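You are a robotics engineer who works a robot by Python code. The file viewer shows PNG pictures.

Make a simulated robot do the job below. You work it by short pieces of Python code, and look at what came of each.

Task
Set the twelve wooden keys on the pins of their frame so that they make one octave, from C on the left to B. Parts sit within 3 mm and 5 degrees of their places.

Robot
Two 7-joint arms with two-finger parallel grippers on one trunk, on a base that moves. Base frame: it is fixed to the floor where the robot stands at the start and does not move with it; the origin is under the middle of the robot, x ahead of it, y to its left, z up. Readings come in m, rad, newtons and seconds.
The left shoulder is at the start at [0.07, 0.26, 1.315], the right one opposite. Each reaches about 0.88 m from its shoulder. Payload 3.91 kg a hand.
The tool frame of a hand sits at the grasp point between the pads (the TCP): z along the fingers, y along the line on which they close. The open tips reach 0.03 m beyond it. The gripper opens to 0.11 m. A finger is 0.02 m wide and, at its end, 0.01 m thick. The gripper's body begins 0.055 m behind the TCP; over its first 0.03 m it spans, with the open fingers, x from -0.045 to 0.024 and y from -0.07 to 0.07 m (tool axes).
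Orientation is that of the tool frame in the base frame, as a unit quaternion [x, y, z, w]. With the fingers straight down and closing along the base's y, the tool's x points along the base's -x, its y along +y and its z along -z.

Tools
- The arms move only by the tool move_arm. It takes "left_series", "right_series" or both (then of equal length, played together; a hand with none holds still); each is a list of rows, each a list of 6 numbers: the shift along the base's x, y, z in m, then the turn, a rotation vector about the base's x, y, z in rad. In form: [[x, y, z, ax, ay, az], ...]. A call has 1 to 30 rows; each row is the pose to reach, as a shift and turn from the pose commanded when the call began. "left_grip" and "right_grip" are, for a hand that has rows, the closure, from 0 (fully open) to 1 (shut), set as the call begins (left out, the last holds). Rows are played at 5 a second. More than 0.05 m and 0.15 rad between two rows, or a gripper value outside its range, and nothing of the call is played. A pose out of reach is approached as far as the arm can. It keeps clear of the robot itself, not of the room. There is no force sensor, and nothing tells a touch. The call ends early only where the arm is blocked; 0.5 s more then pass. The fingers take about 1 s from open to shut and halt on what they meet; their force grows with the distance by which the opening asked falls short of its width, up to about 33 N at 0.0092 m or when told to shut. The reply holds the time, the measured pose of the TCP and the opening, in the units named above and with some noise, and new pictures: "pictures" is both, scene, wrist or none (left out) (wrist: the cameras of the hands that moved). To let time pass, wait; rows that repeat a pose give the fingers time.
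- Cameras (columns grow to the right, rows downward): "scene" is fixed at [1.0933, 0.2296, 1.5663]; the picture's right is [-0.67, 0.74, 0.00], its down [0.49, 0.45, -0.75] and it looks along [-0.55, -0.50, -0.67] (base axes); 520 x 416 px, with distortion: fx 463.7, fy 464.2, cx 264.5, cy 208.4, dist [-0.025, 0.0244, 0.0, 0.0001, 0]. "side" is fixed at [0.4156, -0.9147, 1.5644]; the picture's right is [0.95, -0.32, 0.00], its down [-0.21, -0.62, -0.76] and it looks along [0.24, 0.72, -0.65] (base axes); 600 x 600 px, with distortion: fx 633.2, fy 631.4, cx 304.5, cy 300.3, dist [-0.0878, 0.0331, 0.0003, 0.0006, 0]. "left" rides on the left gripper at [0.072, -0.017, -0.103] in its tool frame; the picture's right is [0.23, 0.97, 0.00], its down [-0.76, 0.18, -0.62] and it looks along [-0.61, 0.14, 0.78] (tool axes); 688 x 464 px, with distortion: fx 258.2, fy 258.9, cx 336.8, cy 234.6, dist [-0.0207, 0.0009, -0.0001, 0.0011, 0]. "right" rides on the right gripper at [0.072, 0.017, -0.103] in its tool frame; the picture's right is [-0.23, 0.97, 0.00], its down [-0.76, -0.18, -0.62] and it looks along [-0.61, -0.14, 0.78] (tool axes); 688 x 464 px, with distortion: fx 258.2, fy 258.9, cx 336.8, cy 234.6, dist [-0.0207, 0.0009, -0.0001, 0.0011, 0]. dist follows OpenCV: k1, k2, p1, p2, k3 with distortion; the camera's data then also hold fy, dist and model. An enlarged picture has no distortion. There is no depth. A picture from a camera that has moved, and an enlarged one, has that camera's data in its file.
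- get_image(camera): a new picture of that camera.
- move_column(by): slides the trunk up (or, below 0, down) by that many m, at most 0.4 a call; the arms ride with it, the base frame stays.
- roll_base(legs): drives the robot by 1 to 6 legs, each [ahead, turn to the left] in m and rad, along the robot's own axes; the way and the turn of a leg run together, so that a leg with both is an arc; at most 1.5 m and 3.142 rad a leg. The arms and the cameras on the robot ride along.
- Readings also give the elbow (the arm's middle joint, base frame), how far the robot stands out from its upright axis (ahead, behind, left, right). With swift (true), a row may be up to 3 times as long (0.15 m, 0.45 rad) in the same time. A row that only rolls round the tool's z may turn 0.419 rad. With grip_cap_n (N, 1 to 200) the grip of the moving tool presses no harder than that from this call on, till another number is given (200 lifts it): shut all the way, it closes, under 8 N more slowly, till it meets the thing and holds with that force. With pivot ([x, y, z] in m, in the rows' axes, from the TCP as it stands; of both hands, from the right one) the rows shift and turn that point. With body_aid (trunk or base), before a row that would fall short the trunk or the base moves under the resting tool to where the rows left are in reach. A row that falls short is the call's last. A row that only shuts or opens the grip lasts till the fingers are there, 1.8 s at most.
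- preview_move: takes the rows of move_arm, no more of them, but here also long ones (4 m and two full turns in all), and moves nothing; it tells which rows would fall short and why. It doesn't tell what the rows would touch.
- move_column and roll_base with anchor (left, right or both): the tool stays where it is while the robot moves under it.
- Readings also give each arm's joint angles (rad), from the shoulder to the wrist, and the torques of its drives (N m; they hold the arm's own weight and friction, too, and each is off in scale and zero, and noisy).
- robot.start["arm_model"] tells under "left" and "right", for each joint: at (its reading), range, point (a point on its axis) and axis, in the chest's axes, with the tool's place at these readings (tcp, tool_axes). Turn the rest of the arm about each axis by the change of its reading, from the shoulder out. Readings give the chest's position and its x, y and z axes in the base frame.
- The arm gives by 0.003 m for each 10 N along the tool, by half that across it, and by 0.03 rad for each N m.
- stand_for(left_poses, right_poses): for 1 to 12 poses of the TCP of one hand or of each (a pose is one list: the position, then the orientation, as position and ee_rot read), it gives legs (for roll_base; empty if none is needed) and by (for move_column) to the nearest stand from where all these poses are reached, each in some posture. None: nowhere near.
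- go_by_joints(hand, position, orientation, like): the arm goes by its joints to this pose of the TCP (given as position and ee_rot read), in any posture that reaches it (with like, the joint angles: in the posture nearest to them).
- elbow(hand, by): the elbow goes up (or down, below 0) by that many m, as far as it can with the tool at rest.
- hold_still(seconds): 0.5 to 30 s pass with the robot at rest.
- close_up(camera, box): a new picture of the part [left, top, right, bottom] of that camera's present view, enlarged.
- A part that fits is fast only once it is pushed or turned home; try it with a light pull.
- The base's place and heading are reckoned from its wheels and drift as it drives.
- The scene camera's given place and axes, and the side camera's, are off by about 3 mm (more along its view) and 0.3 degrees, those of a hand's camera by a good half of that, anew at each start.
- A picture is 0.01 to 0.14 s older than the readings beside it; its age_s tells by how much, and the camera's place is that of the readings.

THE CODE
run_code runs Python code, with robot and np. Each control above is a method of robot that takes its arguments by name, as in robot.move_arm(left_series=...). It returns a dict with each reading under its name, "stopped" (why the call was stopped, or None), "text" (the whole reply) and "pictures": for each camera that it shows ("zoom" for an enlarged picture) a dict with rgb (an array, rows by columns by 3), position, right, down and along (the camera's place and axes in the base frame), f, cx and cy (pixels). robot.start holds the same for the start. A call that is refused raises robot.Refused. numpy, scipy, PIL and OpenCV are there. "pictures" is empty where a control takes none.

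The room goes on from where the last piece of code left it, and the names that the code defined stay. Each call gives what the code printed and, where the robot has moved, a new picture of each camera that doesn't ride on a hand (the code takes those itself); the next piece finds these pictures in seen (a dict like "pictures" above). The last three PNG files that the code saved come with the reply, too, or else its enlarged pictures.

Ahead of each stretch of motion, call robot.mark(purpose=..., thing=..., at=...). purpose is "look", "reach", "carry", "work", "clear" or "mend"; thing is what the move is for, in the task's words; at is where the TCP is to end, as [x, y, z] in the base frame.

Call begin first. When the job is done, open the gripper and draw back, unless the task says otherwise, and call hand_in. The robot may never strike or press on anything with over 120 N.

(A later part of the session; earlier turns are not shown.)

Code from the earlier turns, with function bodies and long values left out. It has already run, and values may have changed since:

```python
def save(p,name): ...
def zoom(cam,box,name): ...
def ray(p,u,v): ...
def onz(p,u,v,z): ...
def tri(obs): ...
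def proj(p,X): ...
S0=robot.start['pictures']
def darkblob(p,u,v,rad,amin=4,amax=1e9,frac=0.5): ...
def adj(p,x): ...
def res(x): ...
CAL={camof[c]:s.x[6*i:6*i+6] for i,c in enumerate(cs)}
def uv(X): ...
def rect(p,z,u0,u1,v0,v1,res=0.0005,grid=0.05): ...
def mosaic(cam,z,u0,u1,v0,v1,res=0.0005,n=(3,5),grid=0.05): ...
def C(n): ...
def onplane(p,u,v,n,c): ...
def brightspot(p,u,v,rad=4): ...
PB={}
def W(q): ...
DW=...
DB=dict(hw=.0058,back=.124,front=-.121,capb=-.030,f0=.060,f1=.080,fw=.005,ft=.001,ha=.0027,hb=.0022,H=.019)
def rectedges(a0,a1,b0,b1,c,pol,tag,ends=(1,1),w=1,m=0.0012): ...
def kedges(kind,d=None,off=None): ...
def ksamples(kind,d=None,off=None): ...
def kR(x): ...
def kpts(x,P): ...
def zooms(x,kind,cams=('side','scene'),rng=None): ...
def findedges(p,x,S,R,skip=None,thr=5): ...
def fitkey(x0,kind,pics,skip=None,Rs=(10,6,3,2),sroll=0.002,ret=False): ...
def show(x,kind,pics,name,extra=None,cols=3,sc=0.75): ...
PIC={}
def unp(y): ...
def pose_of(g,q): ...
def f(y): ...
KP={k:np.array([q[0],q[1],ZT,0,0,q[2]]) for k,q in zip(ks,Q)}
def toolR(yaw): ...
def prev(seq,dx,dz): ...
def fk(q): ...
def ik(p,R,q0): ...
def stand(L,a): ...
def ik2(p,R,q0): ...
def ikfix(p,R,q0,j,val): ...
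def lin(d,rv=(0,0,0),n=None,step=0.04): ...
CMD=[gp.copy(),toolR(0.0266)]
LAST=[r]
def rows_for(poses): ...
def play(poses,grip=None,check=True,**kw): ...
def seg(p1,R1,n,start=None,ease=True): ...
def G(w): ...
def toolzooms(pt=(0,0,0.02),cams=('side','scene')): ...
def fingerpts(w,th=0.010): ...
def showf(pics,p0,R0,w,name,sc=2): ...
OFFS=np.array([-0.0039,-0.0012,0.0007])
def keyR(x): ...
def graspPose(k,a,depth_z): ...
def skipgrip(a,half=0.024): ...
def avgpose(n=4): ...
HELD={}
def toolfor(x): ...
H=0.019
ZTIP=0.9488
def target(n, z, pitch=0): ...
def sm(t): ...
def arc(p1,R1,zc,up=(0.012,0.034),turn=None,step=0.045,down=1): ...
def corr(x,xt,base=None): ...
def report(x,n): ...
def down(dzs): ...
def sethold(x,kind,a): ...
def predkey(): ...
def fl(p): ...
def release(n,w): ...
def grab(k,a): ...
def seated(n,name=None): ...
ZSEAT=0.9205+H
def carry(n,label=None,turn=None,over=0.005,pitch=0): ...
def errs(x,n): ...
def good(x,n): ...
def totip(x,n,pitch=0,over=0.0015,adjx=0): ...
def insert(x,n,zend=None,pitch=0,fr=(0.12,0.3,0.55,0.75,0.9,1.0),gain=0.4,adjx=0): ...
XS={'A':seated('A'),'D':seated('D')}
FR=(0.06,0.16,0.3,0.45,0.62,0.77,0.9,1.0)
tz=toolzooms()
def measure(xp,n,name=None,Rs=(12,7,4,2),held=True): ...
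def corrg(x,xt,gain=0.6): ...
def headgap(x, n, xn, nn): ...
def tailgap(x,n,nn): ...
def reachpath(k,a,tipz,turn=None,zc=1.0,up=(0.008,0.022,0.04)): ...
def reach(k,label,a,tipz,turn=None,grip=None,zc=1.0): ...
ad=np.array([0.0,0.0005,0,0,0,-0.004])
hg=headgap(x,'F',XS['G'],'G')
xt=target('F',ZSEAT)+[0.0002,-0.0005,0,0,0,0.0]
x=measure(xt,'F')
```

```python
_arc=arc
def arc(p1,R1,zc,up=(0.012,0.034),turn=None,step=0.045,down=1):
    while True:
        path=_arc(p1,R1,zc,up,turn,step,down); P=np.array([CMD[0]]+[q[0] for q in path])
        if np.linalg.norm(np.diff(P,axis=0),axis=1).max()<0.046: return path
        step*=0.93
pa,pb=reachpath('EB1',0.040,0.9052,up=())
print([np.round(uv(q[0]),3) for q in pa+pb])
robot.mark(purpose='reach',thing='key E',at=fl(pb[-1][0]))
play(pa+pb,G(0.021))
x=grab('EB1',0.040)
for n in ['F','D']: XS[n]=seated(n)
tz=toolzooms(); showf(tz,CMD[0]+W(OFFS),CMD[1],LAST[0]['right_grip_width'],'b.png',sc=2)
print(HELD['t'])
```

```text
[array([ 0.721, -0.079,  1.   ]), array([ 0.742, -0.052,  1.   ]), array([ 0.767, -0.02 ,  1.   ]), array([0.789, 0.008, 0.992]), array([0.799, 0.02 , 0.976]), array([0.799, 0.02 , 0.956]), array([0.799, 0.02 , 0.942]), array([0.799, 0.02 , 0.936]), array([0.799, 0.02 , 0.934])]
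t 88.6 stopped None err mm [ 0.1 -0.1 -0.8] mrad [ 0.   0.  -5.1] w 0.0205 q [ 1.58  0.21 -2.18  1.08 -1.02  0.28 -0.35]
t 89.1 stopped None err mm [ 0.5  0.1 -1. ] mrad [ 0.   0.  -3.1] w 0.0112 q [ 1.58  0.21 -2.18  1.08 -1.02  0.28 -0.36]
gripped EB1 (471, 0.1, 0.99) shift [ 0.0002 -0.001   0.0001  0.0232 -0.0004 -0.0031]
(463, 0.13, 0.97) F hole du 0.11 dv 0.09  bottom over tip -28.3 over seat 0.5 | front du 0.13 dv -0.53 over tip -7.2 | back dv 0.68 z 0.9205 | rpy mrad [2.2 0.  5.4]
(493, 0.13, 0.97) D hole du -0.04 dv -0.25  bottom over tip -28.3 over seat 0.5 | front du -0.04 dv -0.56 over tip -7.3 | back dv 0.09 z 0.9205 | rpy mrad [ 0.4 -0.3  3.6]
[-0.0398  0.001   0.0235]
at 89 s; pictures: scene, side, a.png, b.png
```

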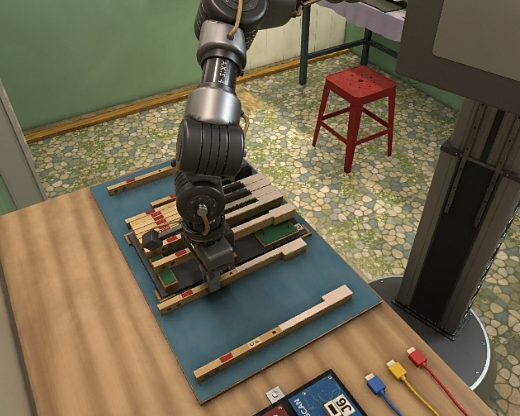

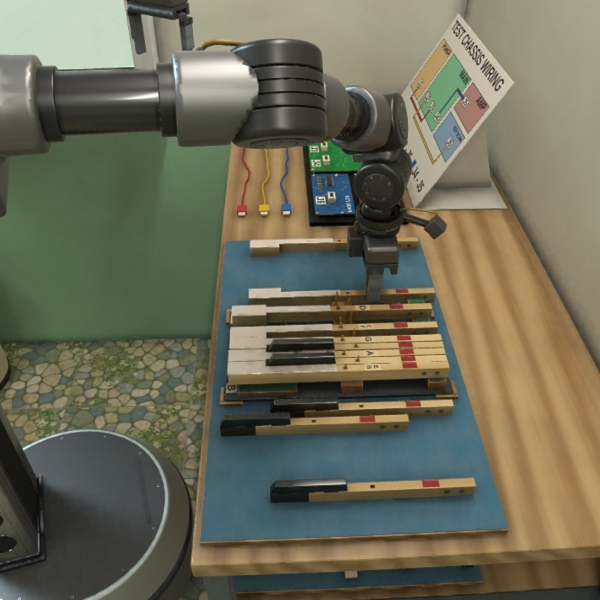

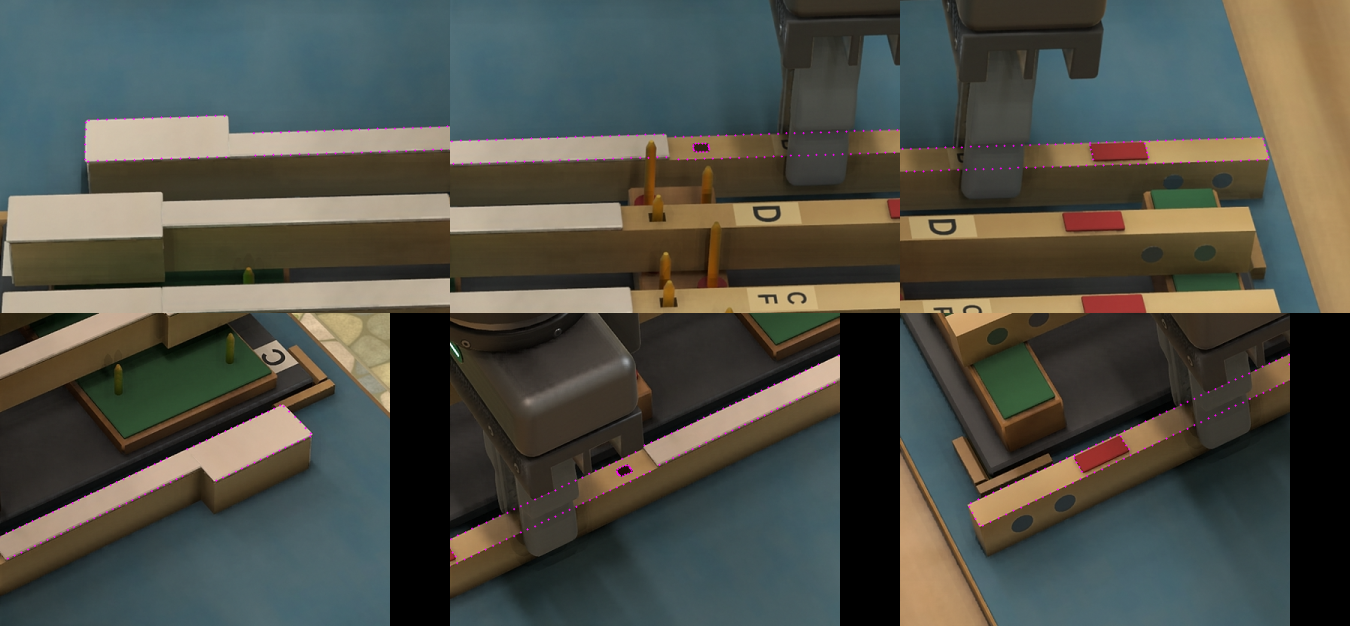

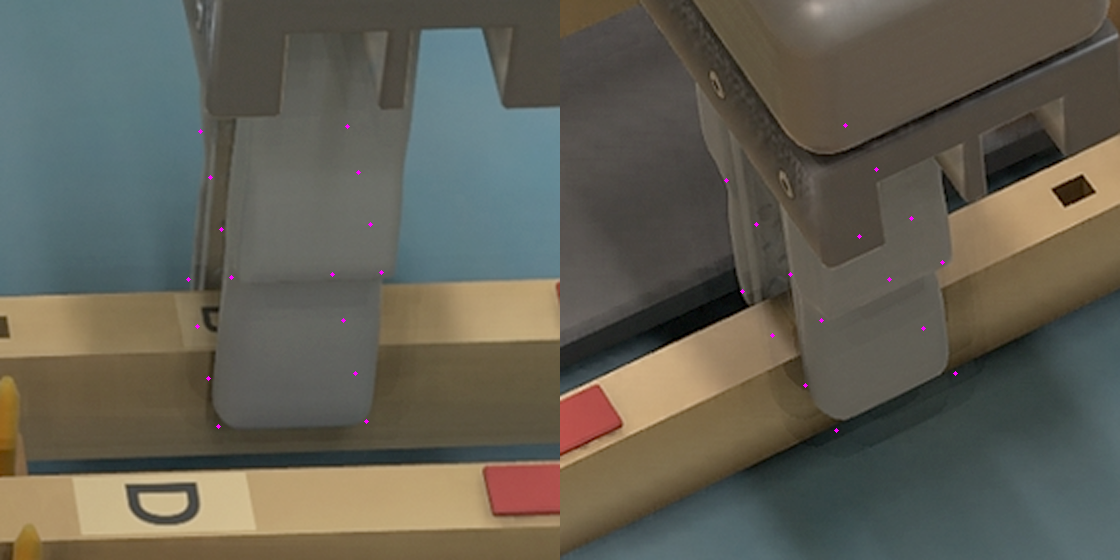

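```python
def bottomS(kind,cam,pol):
    d=DB if kind=='k' else DW; s=-1 if cam=='side' else 1
    a=np.arange(-0.02 if kind=='k' else -0.1,d['back']-.003,0.003); n=len(a)
    return np.c_[a,np.full(n,s*d['hw']),np.full(n,-H)],np.tile([1.,0,0],(n,1)),np.tile([0,0,1.],(n,1)),np.full(n,pol),np.array(['bot']*n)
def rollcheck(x,kind,pics,skip=None):
    for cam in ('side','scene'):
        for pol in (1,-1):
            S=bottomS(kind,cam,pol); rs=[]
            for p in pics:
                if p['cam']!=cam: continue
                i,q,n=findedges(p,x,S,5,skip,thr=3)
                r0=((proj(p,kpts(x,S[0][i]))-q)*n).sum(1); x2=x+[0,0,0,0.01,0,0]; r1=((proj(p,kpts(x2,S[0][i]))-q)*n).sum(1)
                rs+=list(x[3]-0.01*r0/(r1-r0))
            if len(rs)>8: print(cam,pol,len(rs),np.round(np.percentile(rs,[25,50,75]),3))
pics=zooms(x,'EB'); x2,info=fitkey(x,'EB',pics,skipgrip(0.04),Rs=(4,2,2),sroll=0.1); print(x2,info); rollcheck(x2,'EB',pics,skipgrip(0.04))
print('reference, on the mat'); rollcheck(KP['EB1'],'EB',PIC['EB1'] and [dict(adj(dict(p,**{k:S0[p['cam']][k] for k in ('position','right','down','along')}),CAL[p['cam']])) for p in PIC['EB1']])
zoom('right',[250,110,420,230],'h')
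```

```text
[ 0.756   0.0185  0.9117  0.0253 -0.0006  0.0119] (472, 0.09, 0.99)
side 1 56 [0.029 0.043 0.058]
side -1 43 [-0.037 -0.026 -0.015]
scene 1 81 [-0.082 -0.074 -0.065]
scene -1 54 [0.043 0.055 0.097]
reference, on the mat
side -1 68 [-0.012 -0.     0.006]
scene -1 132 [0.002 0.003 0.004]
at 89 s; pictures: h.png
```

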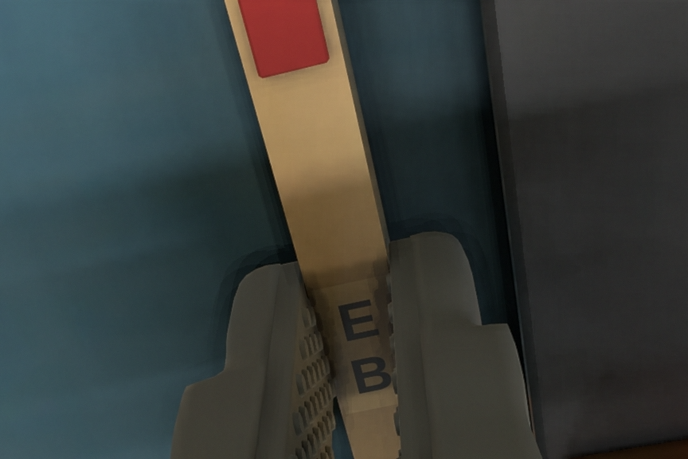

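```python
x=x2.copy(); x[3]=0; sethold(x,'EB',0.040)
PE=-0.04
BIAS=np.array([-0.0003,0.0001,0.0003,0,0,-0.002])
x=carry('E',over=0.005,pitch=PE)
pics=zooms(x,'EB'); rollcheck(x,'EB',pics,skipgrip(0.04))
print('head',headgap(x,'E',XS['D'],'D'),headgap(x,'E',XS['F'],'F'),'tail',tailgap(x,'E','F'))
```

```text
t 91.0 stopped None err mm [ 0.8 -0.8  1.8] mrad [-0.6  0.9  1.3] w 0.0112 q [ 1.74  0.52 -2.15  1.52 -1.07  0.13 -0.3 ]
(430, 0.12, 0.96) E hole du 0.49 dv -0.05  bottom over tip 4.8 over seat 33.6 | front du 0.58 dv -0.26 over tip 20.7 | back dv 0.18 z 0.9592 | rpy mrad [ 18.8 -39.9   2.9]
vs predicted [ 0.0002 -0.0003  0.0001  0.0188  0.0001 -0.0003]
side 1 81 [0.021 0.024 0.027]
scene 1 68 [0.017 0.018 0.019]
scene -1 32 [0.019 0.023 0.024]
head [1.12 1.15] [1.11 0.99] tail [1.32 1.02 0.71]
at 91 s; pictures: scene, side, b.png
```

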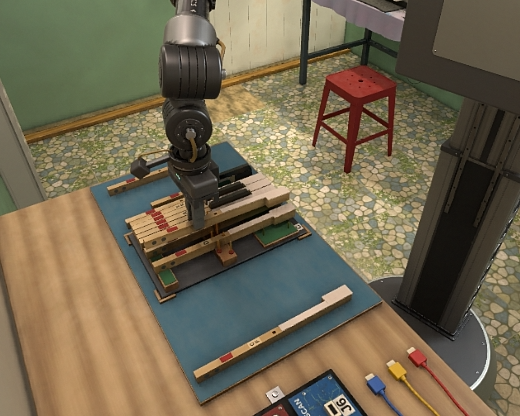

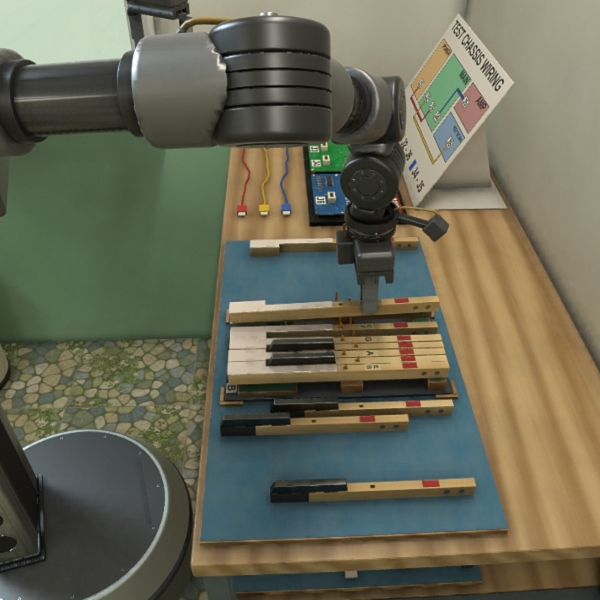

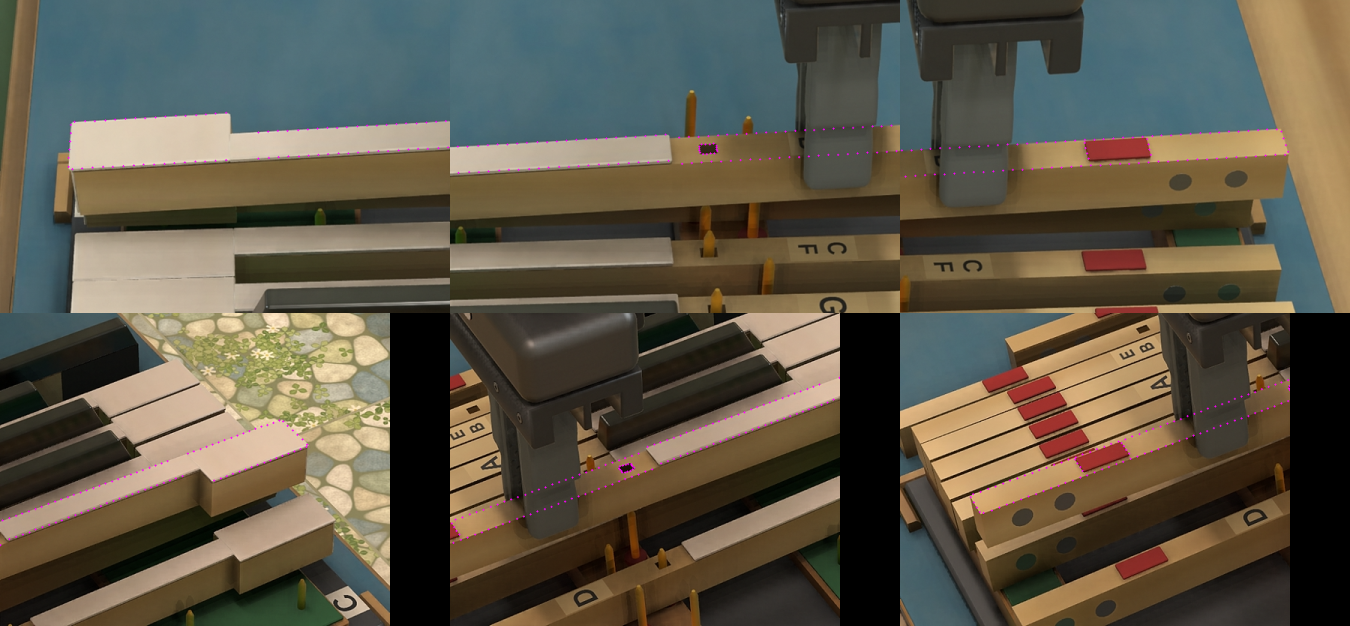

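```python
xt=target('E',ZTIP+H+0.001,PE)+[0.0004,-0.0001,0,0,0,0.0015]
play([corr(x,xt)])
x=measure(xt,'E','b.png')
print('head',headgap(x,'E',XS['D'],'D'),headgap(x,'E',XS['F'],'F'),'tail',tailgap(x,'E','F'))
tz=toolzooms(); 
pk=W(x[:3]); Rk=keyR(x); Rt=CMD[1]; 
showf(tz,kpts(x,[[0.040,0,0.0235]])[0],Rt,0.0112,'a.png')
```

```text
t 91.6 stopped None err mm [0.7 0.1 0.5] mrad [-2.2  2.2 -2.2] w 0.0112 q [ 1.74  0.51 -2.16  1.51 -1.08  0.13 -0.3 ]
(425, 0.12, 0.96) E hole du 0.37 dv 0.17  bottom over tip 0.8 over seat 29.6 | front du 0.45 dv -0.10 over tip 16.7 | back dv 0.47 z 0.9550 | rpy mrad [  2.2 -38.6   3.3]
head [0.65 0.67] [1.57 1.47] tail [1.49 1.24 0.99]
at 92 s; pictures: scene, side, b.png, a.png
```

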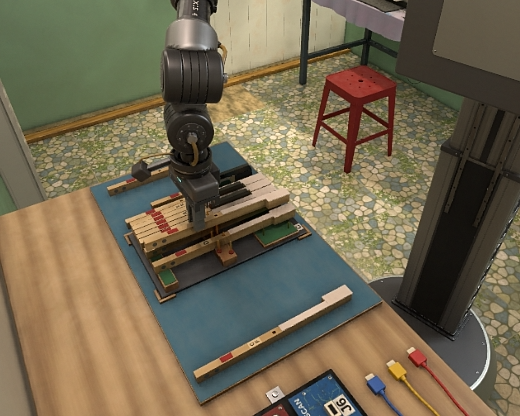

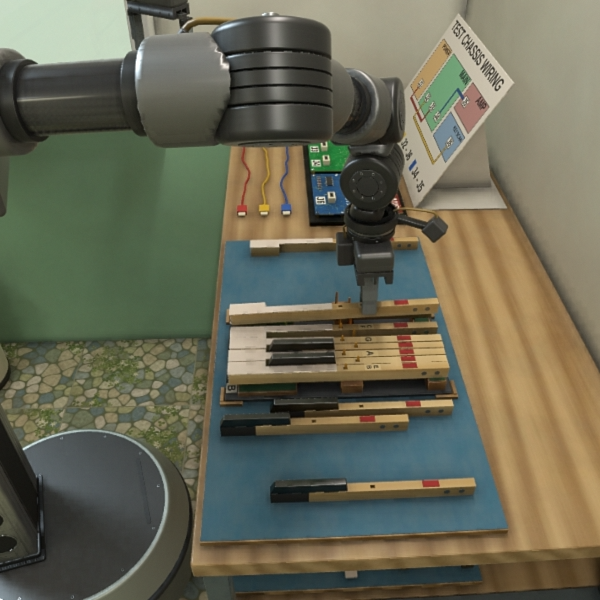

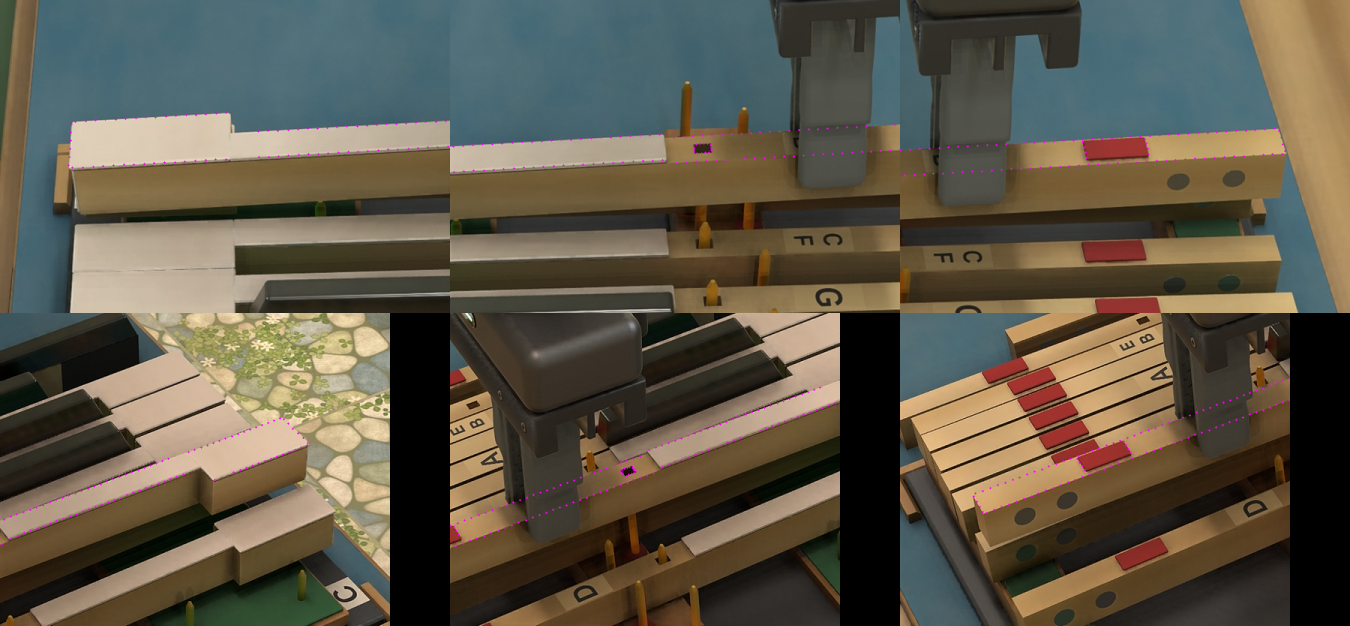

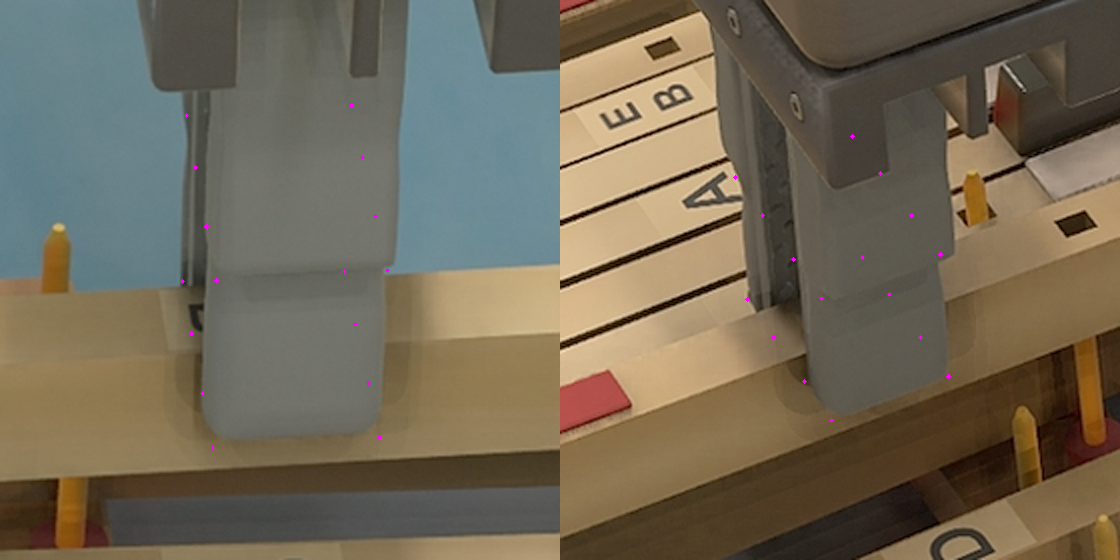

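```python
dz=x[2]-0.9459; p0,R0=CMD
play([(p0+W([0.0002,-0.0002,-dz*f]),R0) for f in (0.08,0.2,0.38,0.56,0.72,0.87,1.0)])
x=measure(x-[0,0,dz,0,0,0],'E','b.png')
for n in ['F','D']: XS[n]=seated(n)
```

```text
t 93.3 stopped None err mm [-0.7 -0.3 -0.1] mrad [-2.2  2.2 -0.2] w 0.0112 q [ 1.69  0.5  -2.16  1.48 -1.05  0.11 -0.31]
(451, 0.12, 1.0) E hole du -0.13 dv 0.08  bottom over tip -21.4 over seat 7.4 | front du -0.05 dv -0.23 over tip -5.3 | back dv 0.43 z 0.9328 | rpy mrad [  6.4 -38.    3.7]
(402, 0.13, 0.96) F hole du 0.07 dv 0.03  bottom over tip -28.3 over seat 0.5 | front du 0.10 dv -0.60 over tip -7.2 | back dv 0.64 z 0.9205 | rpy mrad [-0.6  0.2  5.5]
(540, 0.13, 0.96) D hole du -0.07 dv -0.26  bottom over tip -28.3 over seat 0.5 | front du -0.07 dv -0.56 over tip -7.2 | back dv 0.06 z 0.9205 | rpy mrad [ 0.5 -0.2  3.5]
at 93 s; pictures: scene, side, b.png
```

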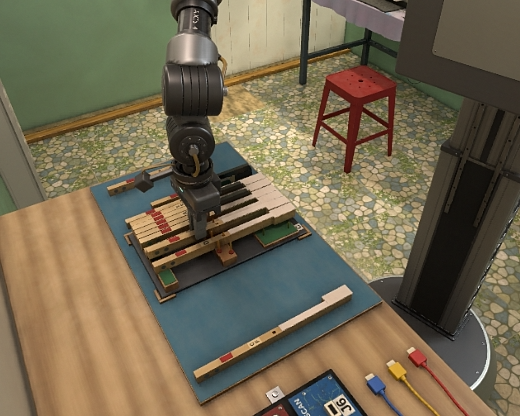

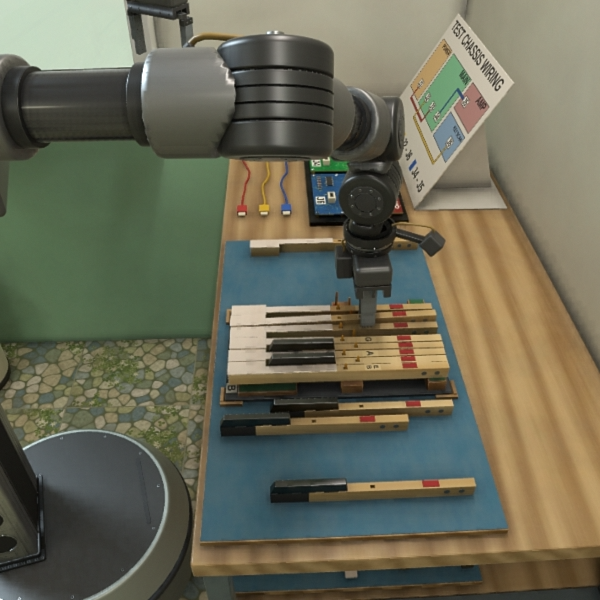

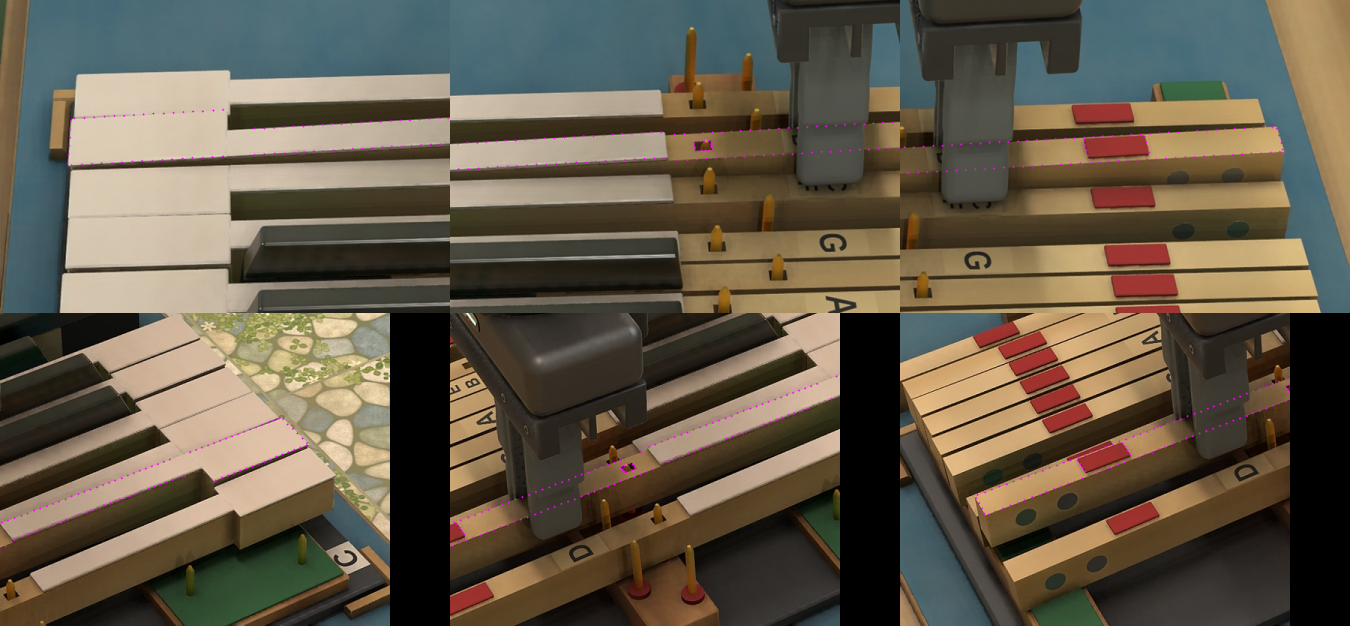

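```python
release('E',0.0175)
for n in ['F','D']: XS[n]=seated(n)
XS['E']=measure(target('E',ZSEAT),'E','b.png',Rs=(8,4,2))
```

```text
t 93.9 stopped None err mm [-0.7 -0.1  0. ] mrad [-2.2  2.2 -0.2] w 0.0173 q [ 1.69  0.5  -2.16  1.48 -1.05  0.11 -0.31]
(533, 0.12, 0.99) F hole du 0.08 dv 0.07  bottom over tip -28.3 over seat 0.5 | front du 0.11 dv -0.58 over tip -7.2 | back dv 0.69 z 0.9205 | rpy mrad [1.7 0.2 5.6]
(554, 0.14, 0.96) D hole du -0.07 dv -0.25  bottom over tip -28.3 over seat 0.5 | front du -0.07 dv -0.54 over tip -7.3 | back dv 0.06 z 0.9205 | rpy mrad [ 0.5 -0.2  3.4]
(465, 0.1, 0.99) E hole du 0.02 dv 0.22  bottom over tip -28.3 over seat 0.5 | front du -0.00 dv -0.17 over tip -7.2 | back dv 0.66 z 0.9205 | rpy mrad [ 2.9 -0.1  4.3]
at 94 s; pictures: scene, side, b.png
```

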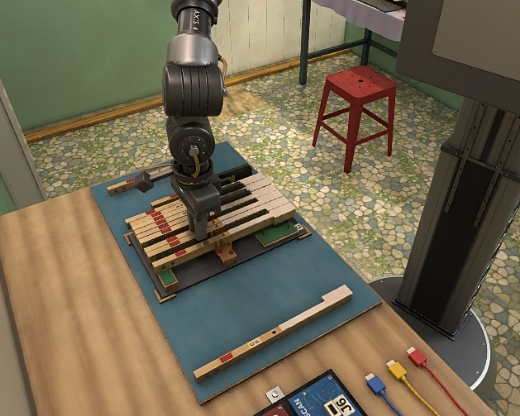

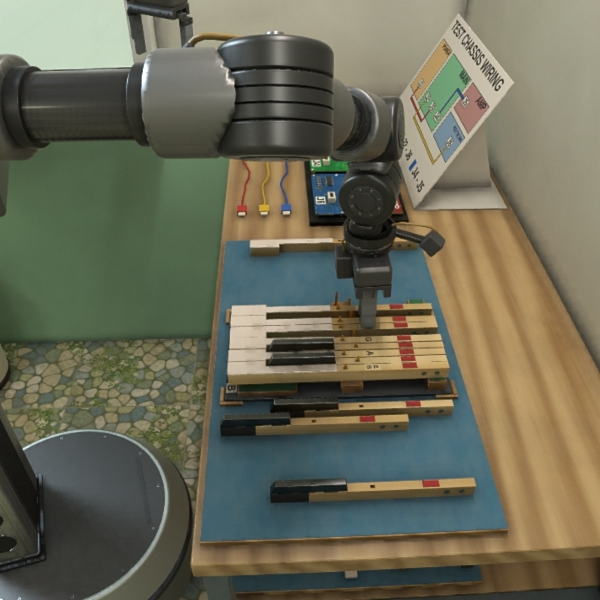

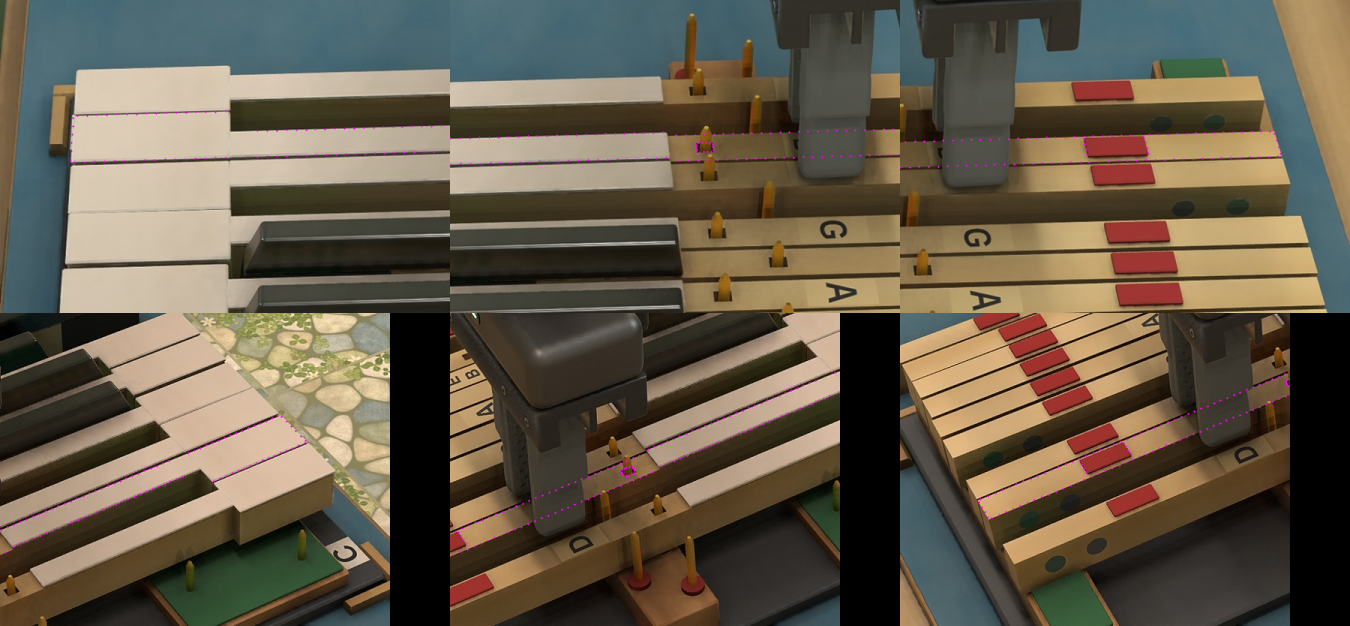

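```python
PB['C']=np.array([0.7334,-0.0215,0.9488])
OFFS[1]=-0.0009
pa,pb=reachpath('CF1',-0.026,0.900,up=(0.012,0.03))
robot.mark(purpose='reach',thing='key C',at=fl(pb[-1][0]))
play(pa+pb,G(0.022))
x=grab('CF1',-0.026)
for n in ['E','D']: XS[n]=seated(n)
BIAS=np.array([-0.0002,-0.0003,0.0002,0,0,-0.001])
x=carry('C',over=0.004)
print(headgap(x,'C',XS['D'],'D'))
```

```text
t 96.7 stopped None err mm [-0.5  0.7 -0.4] mrad [-3.7 -2.5  3.5] w 0.0223 q [ 1.55 -0.11 -2.15  0.95 -1.07  0.3  -0.15]
t 97.3 stopped None err mm [-0.1  0.6 -0.4] mrad [-0.3  2.   3.5] w 0.0113 q [ 1.55 -0.11 -2.15  0.94 -1.07  0.31 -0.15]
gripped CF1 (483, 0.13, 0.95) shift [ 0.0001  0.0001 -0.      0.0002 -0.0003 -0.0006]
(570, 0.09, 0.99) E hole du 0.01 dv 0.20  bottom over tip -28.3 over seat 0.5 | front du -0.01 dv -0.19 over tip -7.2 | back dv 0.63 z 0.9205 | rpy mrad [ 1.6 -0.1  4.2]
(539, 0.1, 1.0) D hole du -0.06 dv -0.27  bottom over tip -28.3 over seat 0.5 | front du -0.06 dv -0.60 over tip -7.2 | back dv 0.08 z 0.9205 | rpy mrad [0.7 0.1 3.7]
t 99.6 stopped None err mm [-0.5  0.1 -0.2] mrad [-2.4  3.3  2.8] w 0.0112 q [ 1.73  0.44 -2.1   1.69 -1.1   0.1  -0.06]
(461, 0.19, 0.94) C hole du 0.67 dv 0.24  bottom over tip 4.1 over seat 32.9 | front du 0.68 dv -0.03 over tip 25.4 | back dv 0.41 z 0.9526 | rpy mrad [1.  2.  2.4]
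vs predicted [ 0.0005 -0.0001  0.0003  0.001   0.002   0.0002]
[1.71 1.65]
at 100 s; pictures: scene, side, a.png, b.png
```

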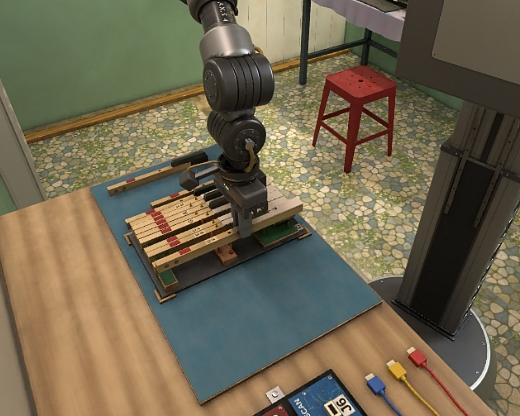

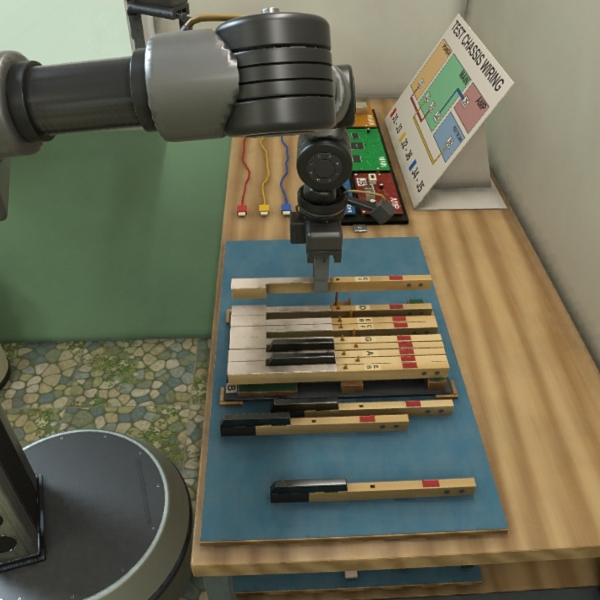

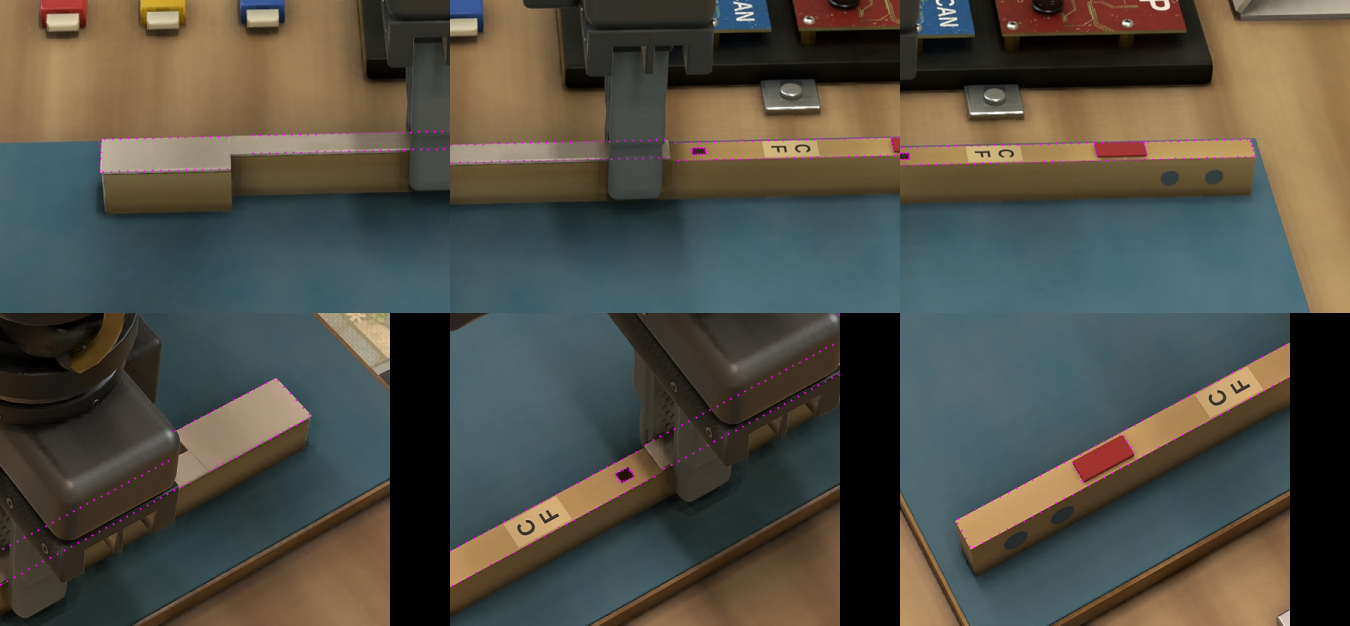

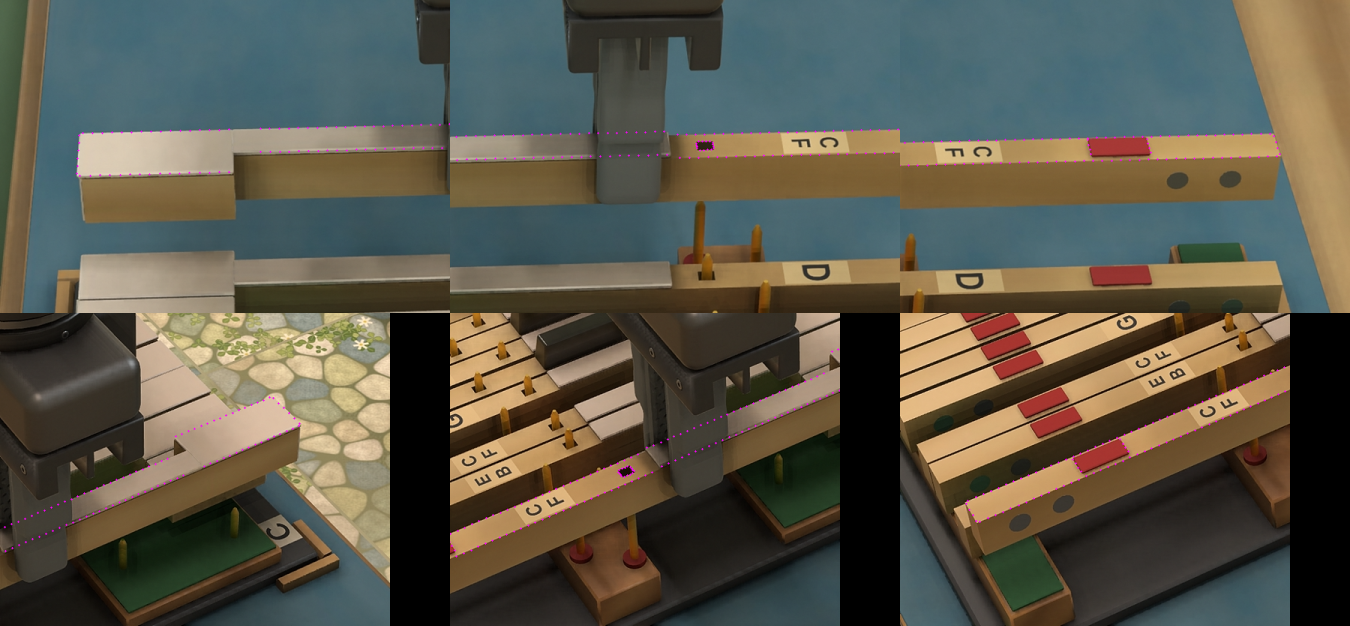

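```python
x=insert(x,'C',fr=FR,gain=0.5,adjx=[0.0002,0.0001,0,0,0,0])
```

```text
t 101.5 stopped None err mm [ 0.2 -0.4 -0.5] mrad [-2.4  4.3  3.4] w 0.0112 q [ 1.67  0.43 -2.12  1.65 -1.06  0.05 -0.09]
(491, 0.19, 0.94) C hole du 0.84 dv 0.05  bottom over tip -27.8 over seat 1.0 | front du 0.86 dv -0.22 over tip -6.6 | back dv 0.22 z 0.9207 | rpy mrad [1.3 1.6 2.4]
at 102 s; pictures: scene, side, b.png
```

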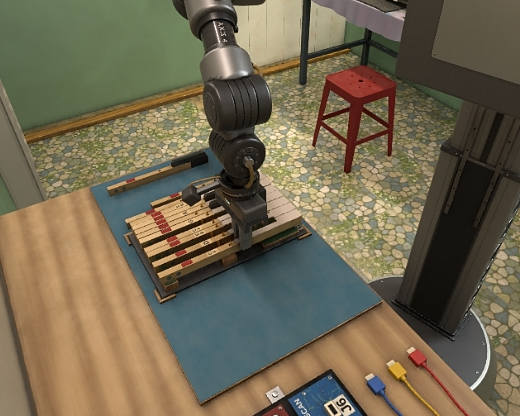

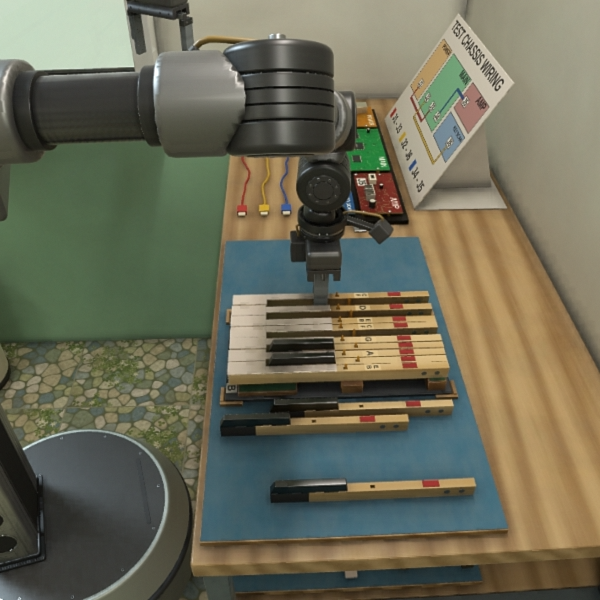

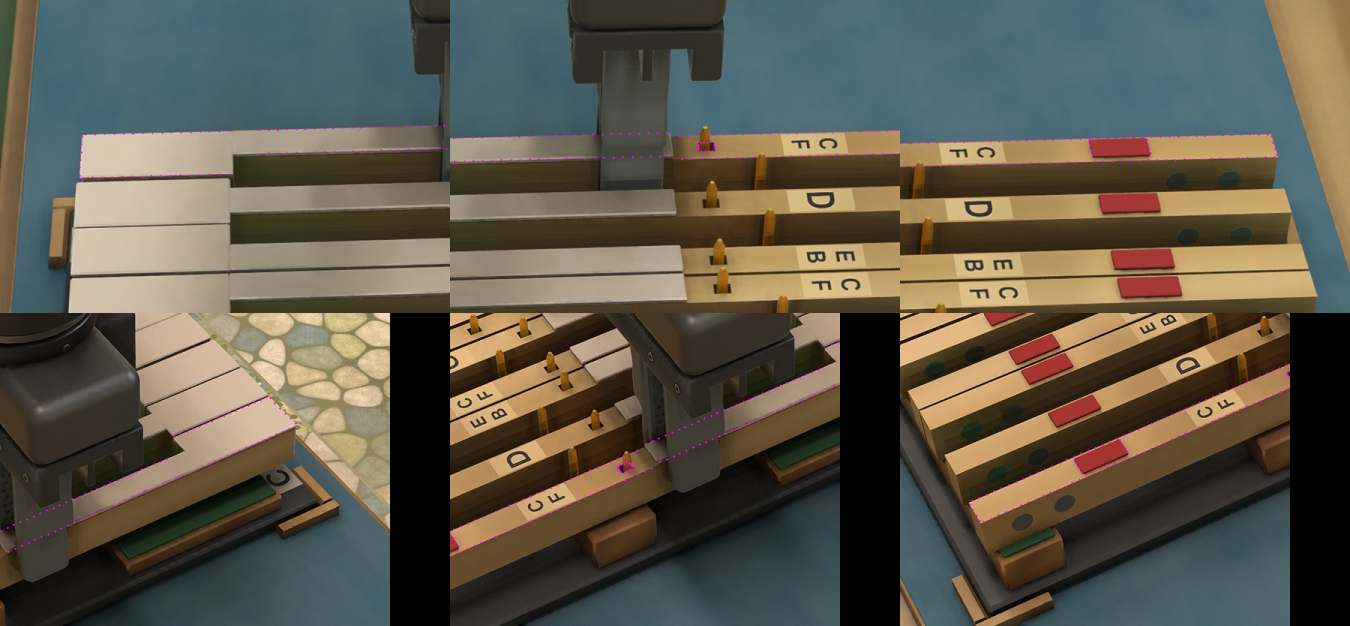

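```python
def carry(n,label=None,turn=None,over=0.005,pitch=0):
    xt=target(n,ZTIP+H+over,pitch); p,R=toolfor(xt-BIAS)
    robot.mark(purpose='carry',thing='key '+(label or n),at=fl(toolfor(target(n,ZSEAT))[0]))
    play(arc(p,R,p[2]+0.02,up=(0.014,0.045),turn=turn))
    x=measure(xt,n,'b.png',Rs=(14,8,4,2)); print('vs predicted',x-predkey())
    pics=zooms(x,'k'); rollcheck(x,'k',pics); return x
release('C',0.0175)
OFFS[1]=-0.0003
reach('k3','C sharp (black)',-0.045,0.9154,zc=1.006)
x=grab('k3',-0.045); x[3]=0; sethold(x,'k',-0.045)
for n in ['C','D']: XS[n]=seated(n)
BIAS=np.array([0.0003,-0.0006,0.0003,0,0,-0.001])
x=carry('C#','C sharp (black)',over=0.004)
print(tailgap(x,'C#','C'),tailgap(x,'C#','D'))
```

```text
t 102.3 stopped None err mm [ 0.3 -0.4 -0.7] mrad [-2.4  4.3  3.4] w 0.0178 q [ 1.67  0.43 -2.12  1.65 -1.06  0.06 -0.09]
t 105.1 stopped None err mm [-0.4 -1.2 -0.3] mrad [-0.6  4.   6.7] w 0.0178 q [ 1.7   0.9  -2.18  1.77 -1.06 -0.02 -0.45]
t 105.7 stopped None err mm [-0.4 -1.1 -0.7] mrad [ 1.1  6.2 -3.4] w 0.0096 q [ 1.69  0.9  -2.18  1.77 -1.06 -0.02 -0.44]
gripped k3 (364, 0.11, 1.0) shift [ 0.     -0.0007  0.0002  0.029   0.0001 -0.0003]
(488, 0.19, 0.99) C hole du 1.02 dv 0.05  bottom over tip -28.3 over seat 0.5 | front du 1.04 dv -0.24 over tip -7.3 | back dv 0.25 z 0.9206 | rpy mrad [ 0.8 -0.4  2.6]
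(521, 0.11, 0.99) D hole du -0.10 dv -0.43  bottom over tip -28.3 over seat 0.5 | front du -0.10 dv -0.53 over tip -7.2 | back dv -0.32 z 0.9205 | rpy mrad [2.3 0.  2. ]
t 107.9 stopped None err mm [ 1.2  0.7 -0.2] mrad [ 1.4  4.3 -0.9] w 0.0095 q [ 1.74  0.5  -2.04  1.74 -1.17  0.09 -0.07]
(349, 0.09, 1.0) C# hole du 0.18 dv 1.23  bottom over tip 3.6 over seat 32.4 | front du 0.18 dv 0.81 over tip 24.5 | back dv 1.60 z 0.9525 | rpy mrad [32.5 -1.4  4.2]
vs predicted [ 0.0005  0.     -0.0002  0.0325 -0.0014  0.002 ]
side 1 40 [-0.115 -0.107 -0.062]
side -1 67 [0.032 0.036 0.042]
scene 1 75 [0.029 0.04  0.045]
[1.48 1.29 1.1 ] [3.43 3.69 3.96]
at 108 s; pictures: scene, side, a.png, b.png
```

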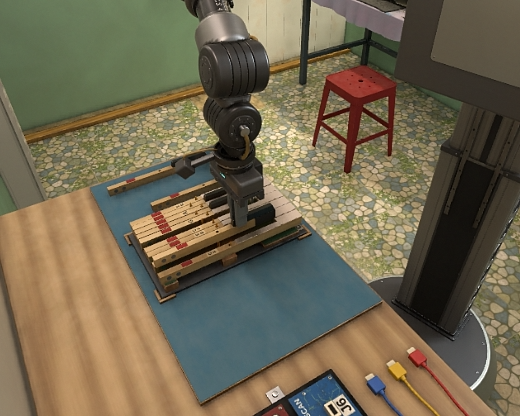

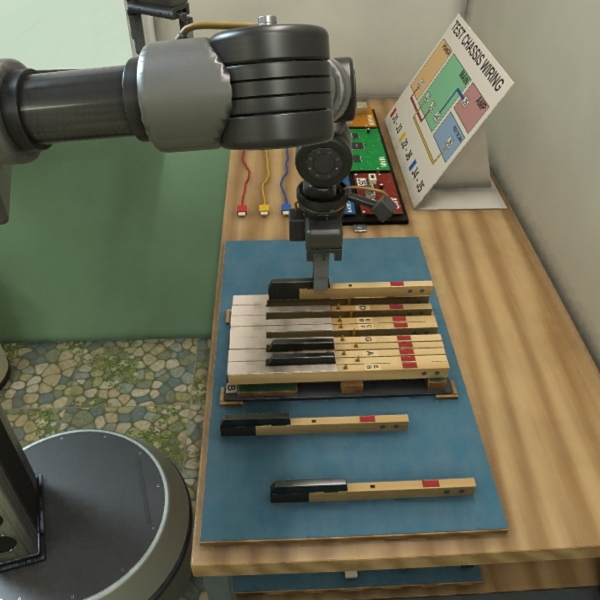

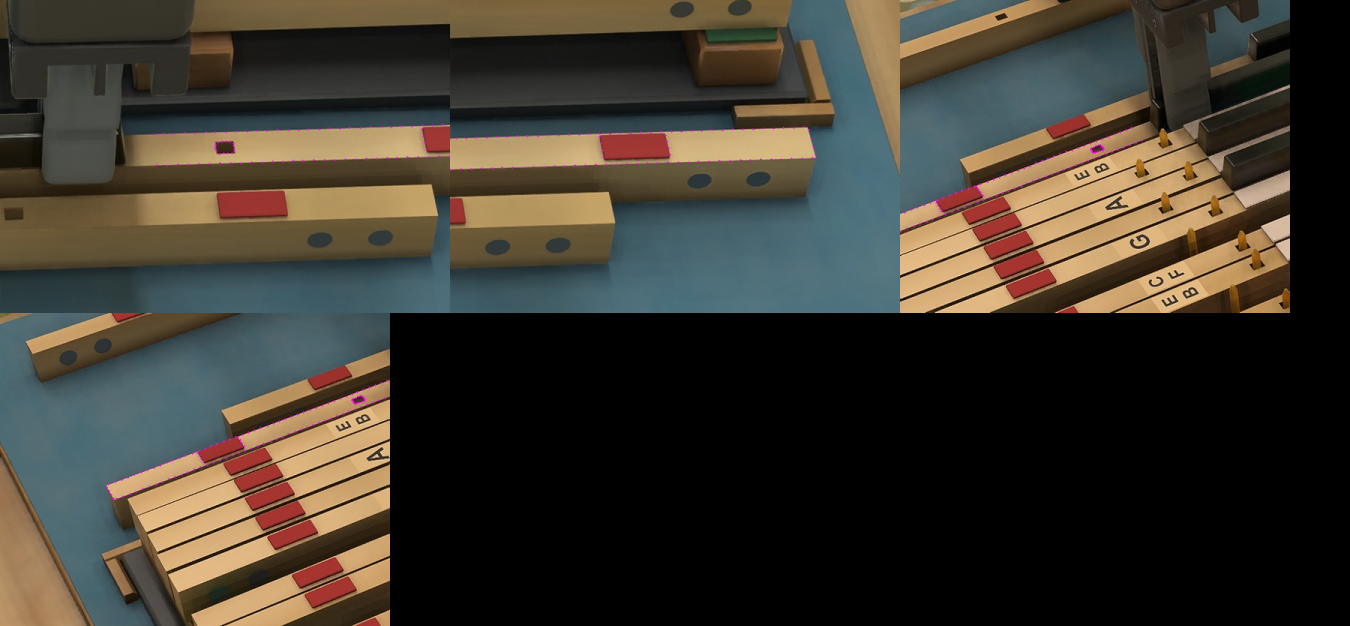

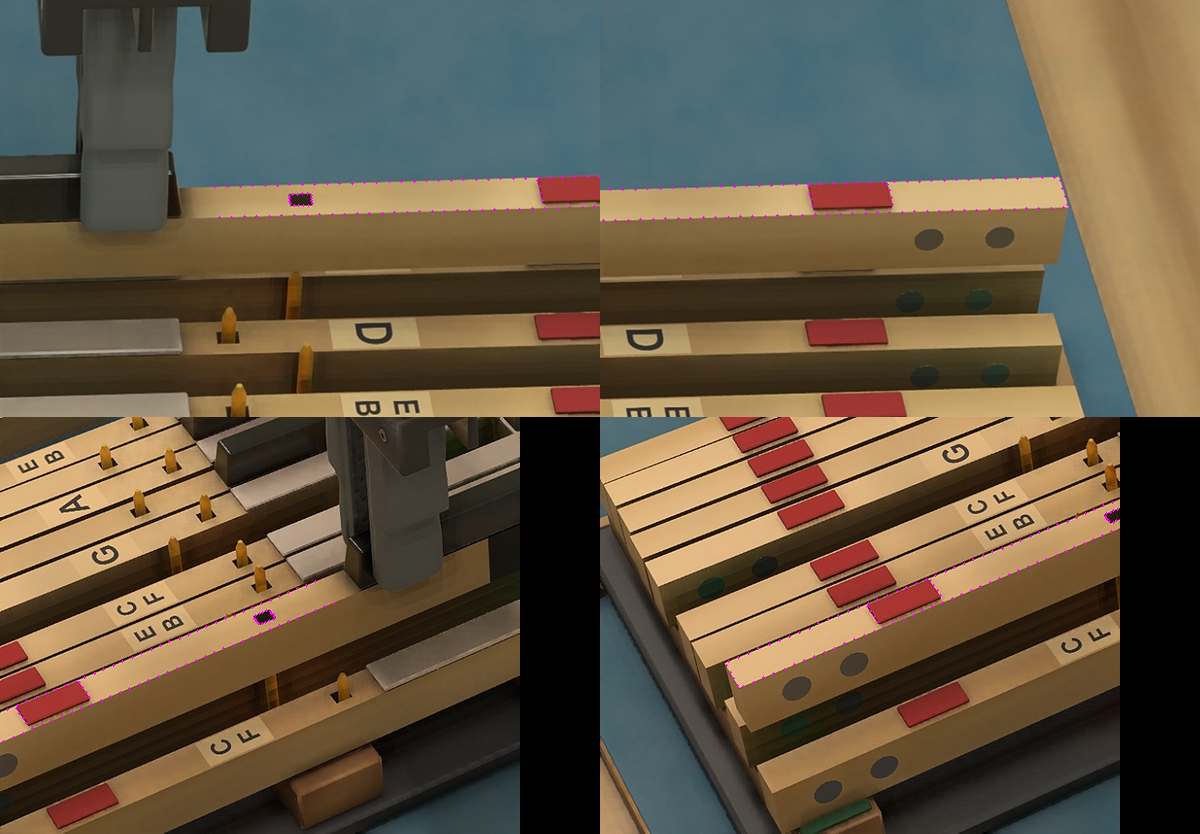

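```python
x[3]=0.036
xt=target('C#',ZTIP+H+0.0012)+[0.0001,0.0001,0,0,0,0.001]
play([corr(x,xt)])
x=measure(xt,'C#','b.png'); g1,g2=tailgap(x,'C#','C'),tailgap(x,'C#','D'); print(g1,g2)
if good(x,'C#') and min(g1.min(),g2.min())>0.8: x=insert(x,'C#',gain=0.4,adjx=[0.0002,0,0,0,0,0])
```

```text
t 108.6 stopped None err mm [-0.9 -0.3  0.5] mrad [-0.8  1.7  3.1] w 0.0095 q [ 1.74  0.47 -2.05  1.72 -1.19  0.1  -0.06]
(353, 0.15, 1.0) C# hole du -0.45 dv 0.81  bottom over tip 1.5 over seat 30.3 | front du -0.45 dv 0.29 over tip 22.6 | back dv 1.31 z 0.9503 | rpy mrad [-2.1 -0.2  5.2]
[2.02 1.7  1.38] [2.89 3.27 3.68]
at 109 s; pictures: scene, side, b.png
```

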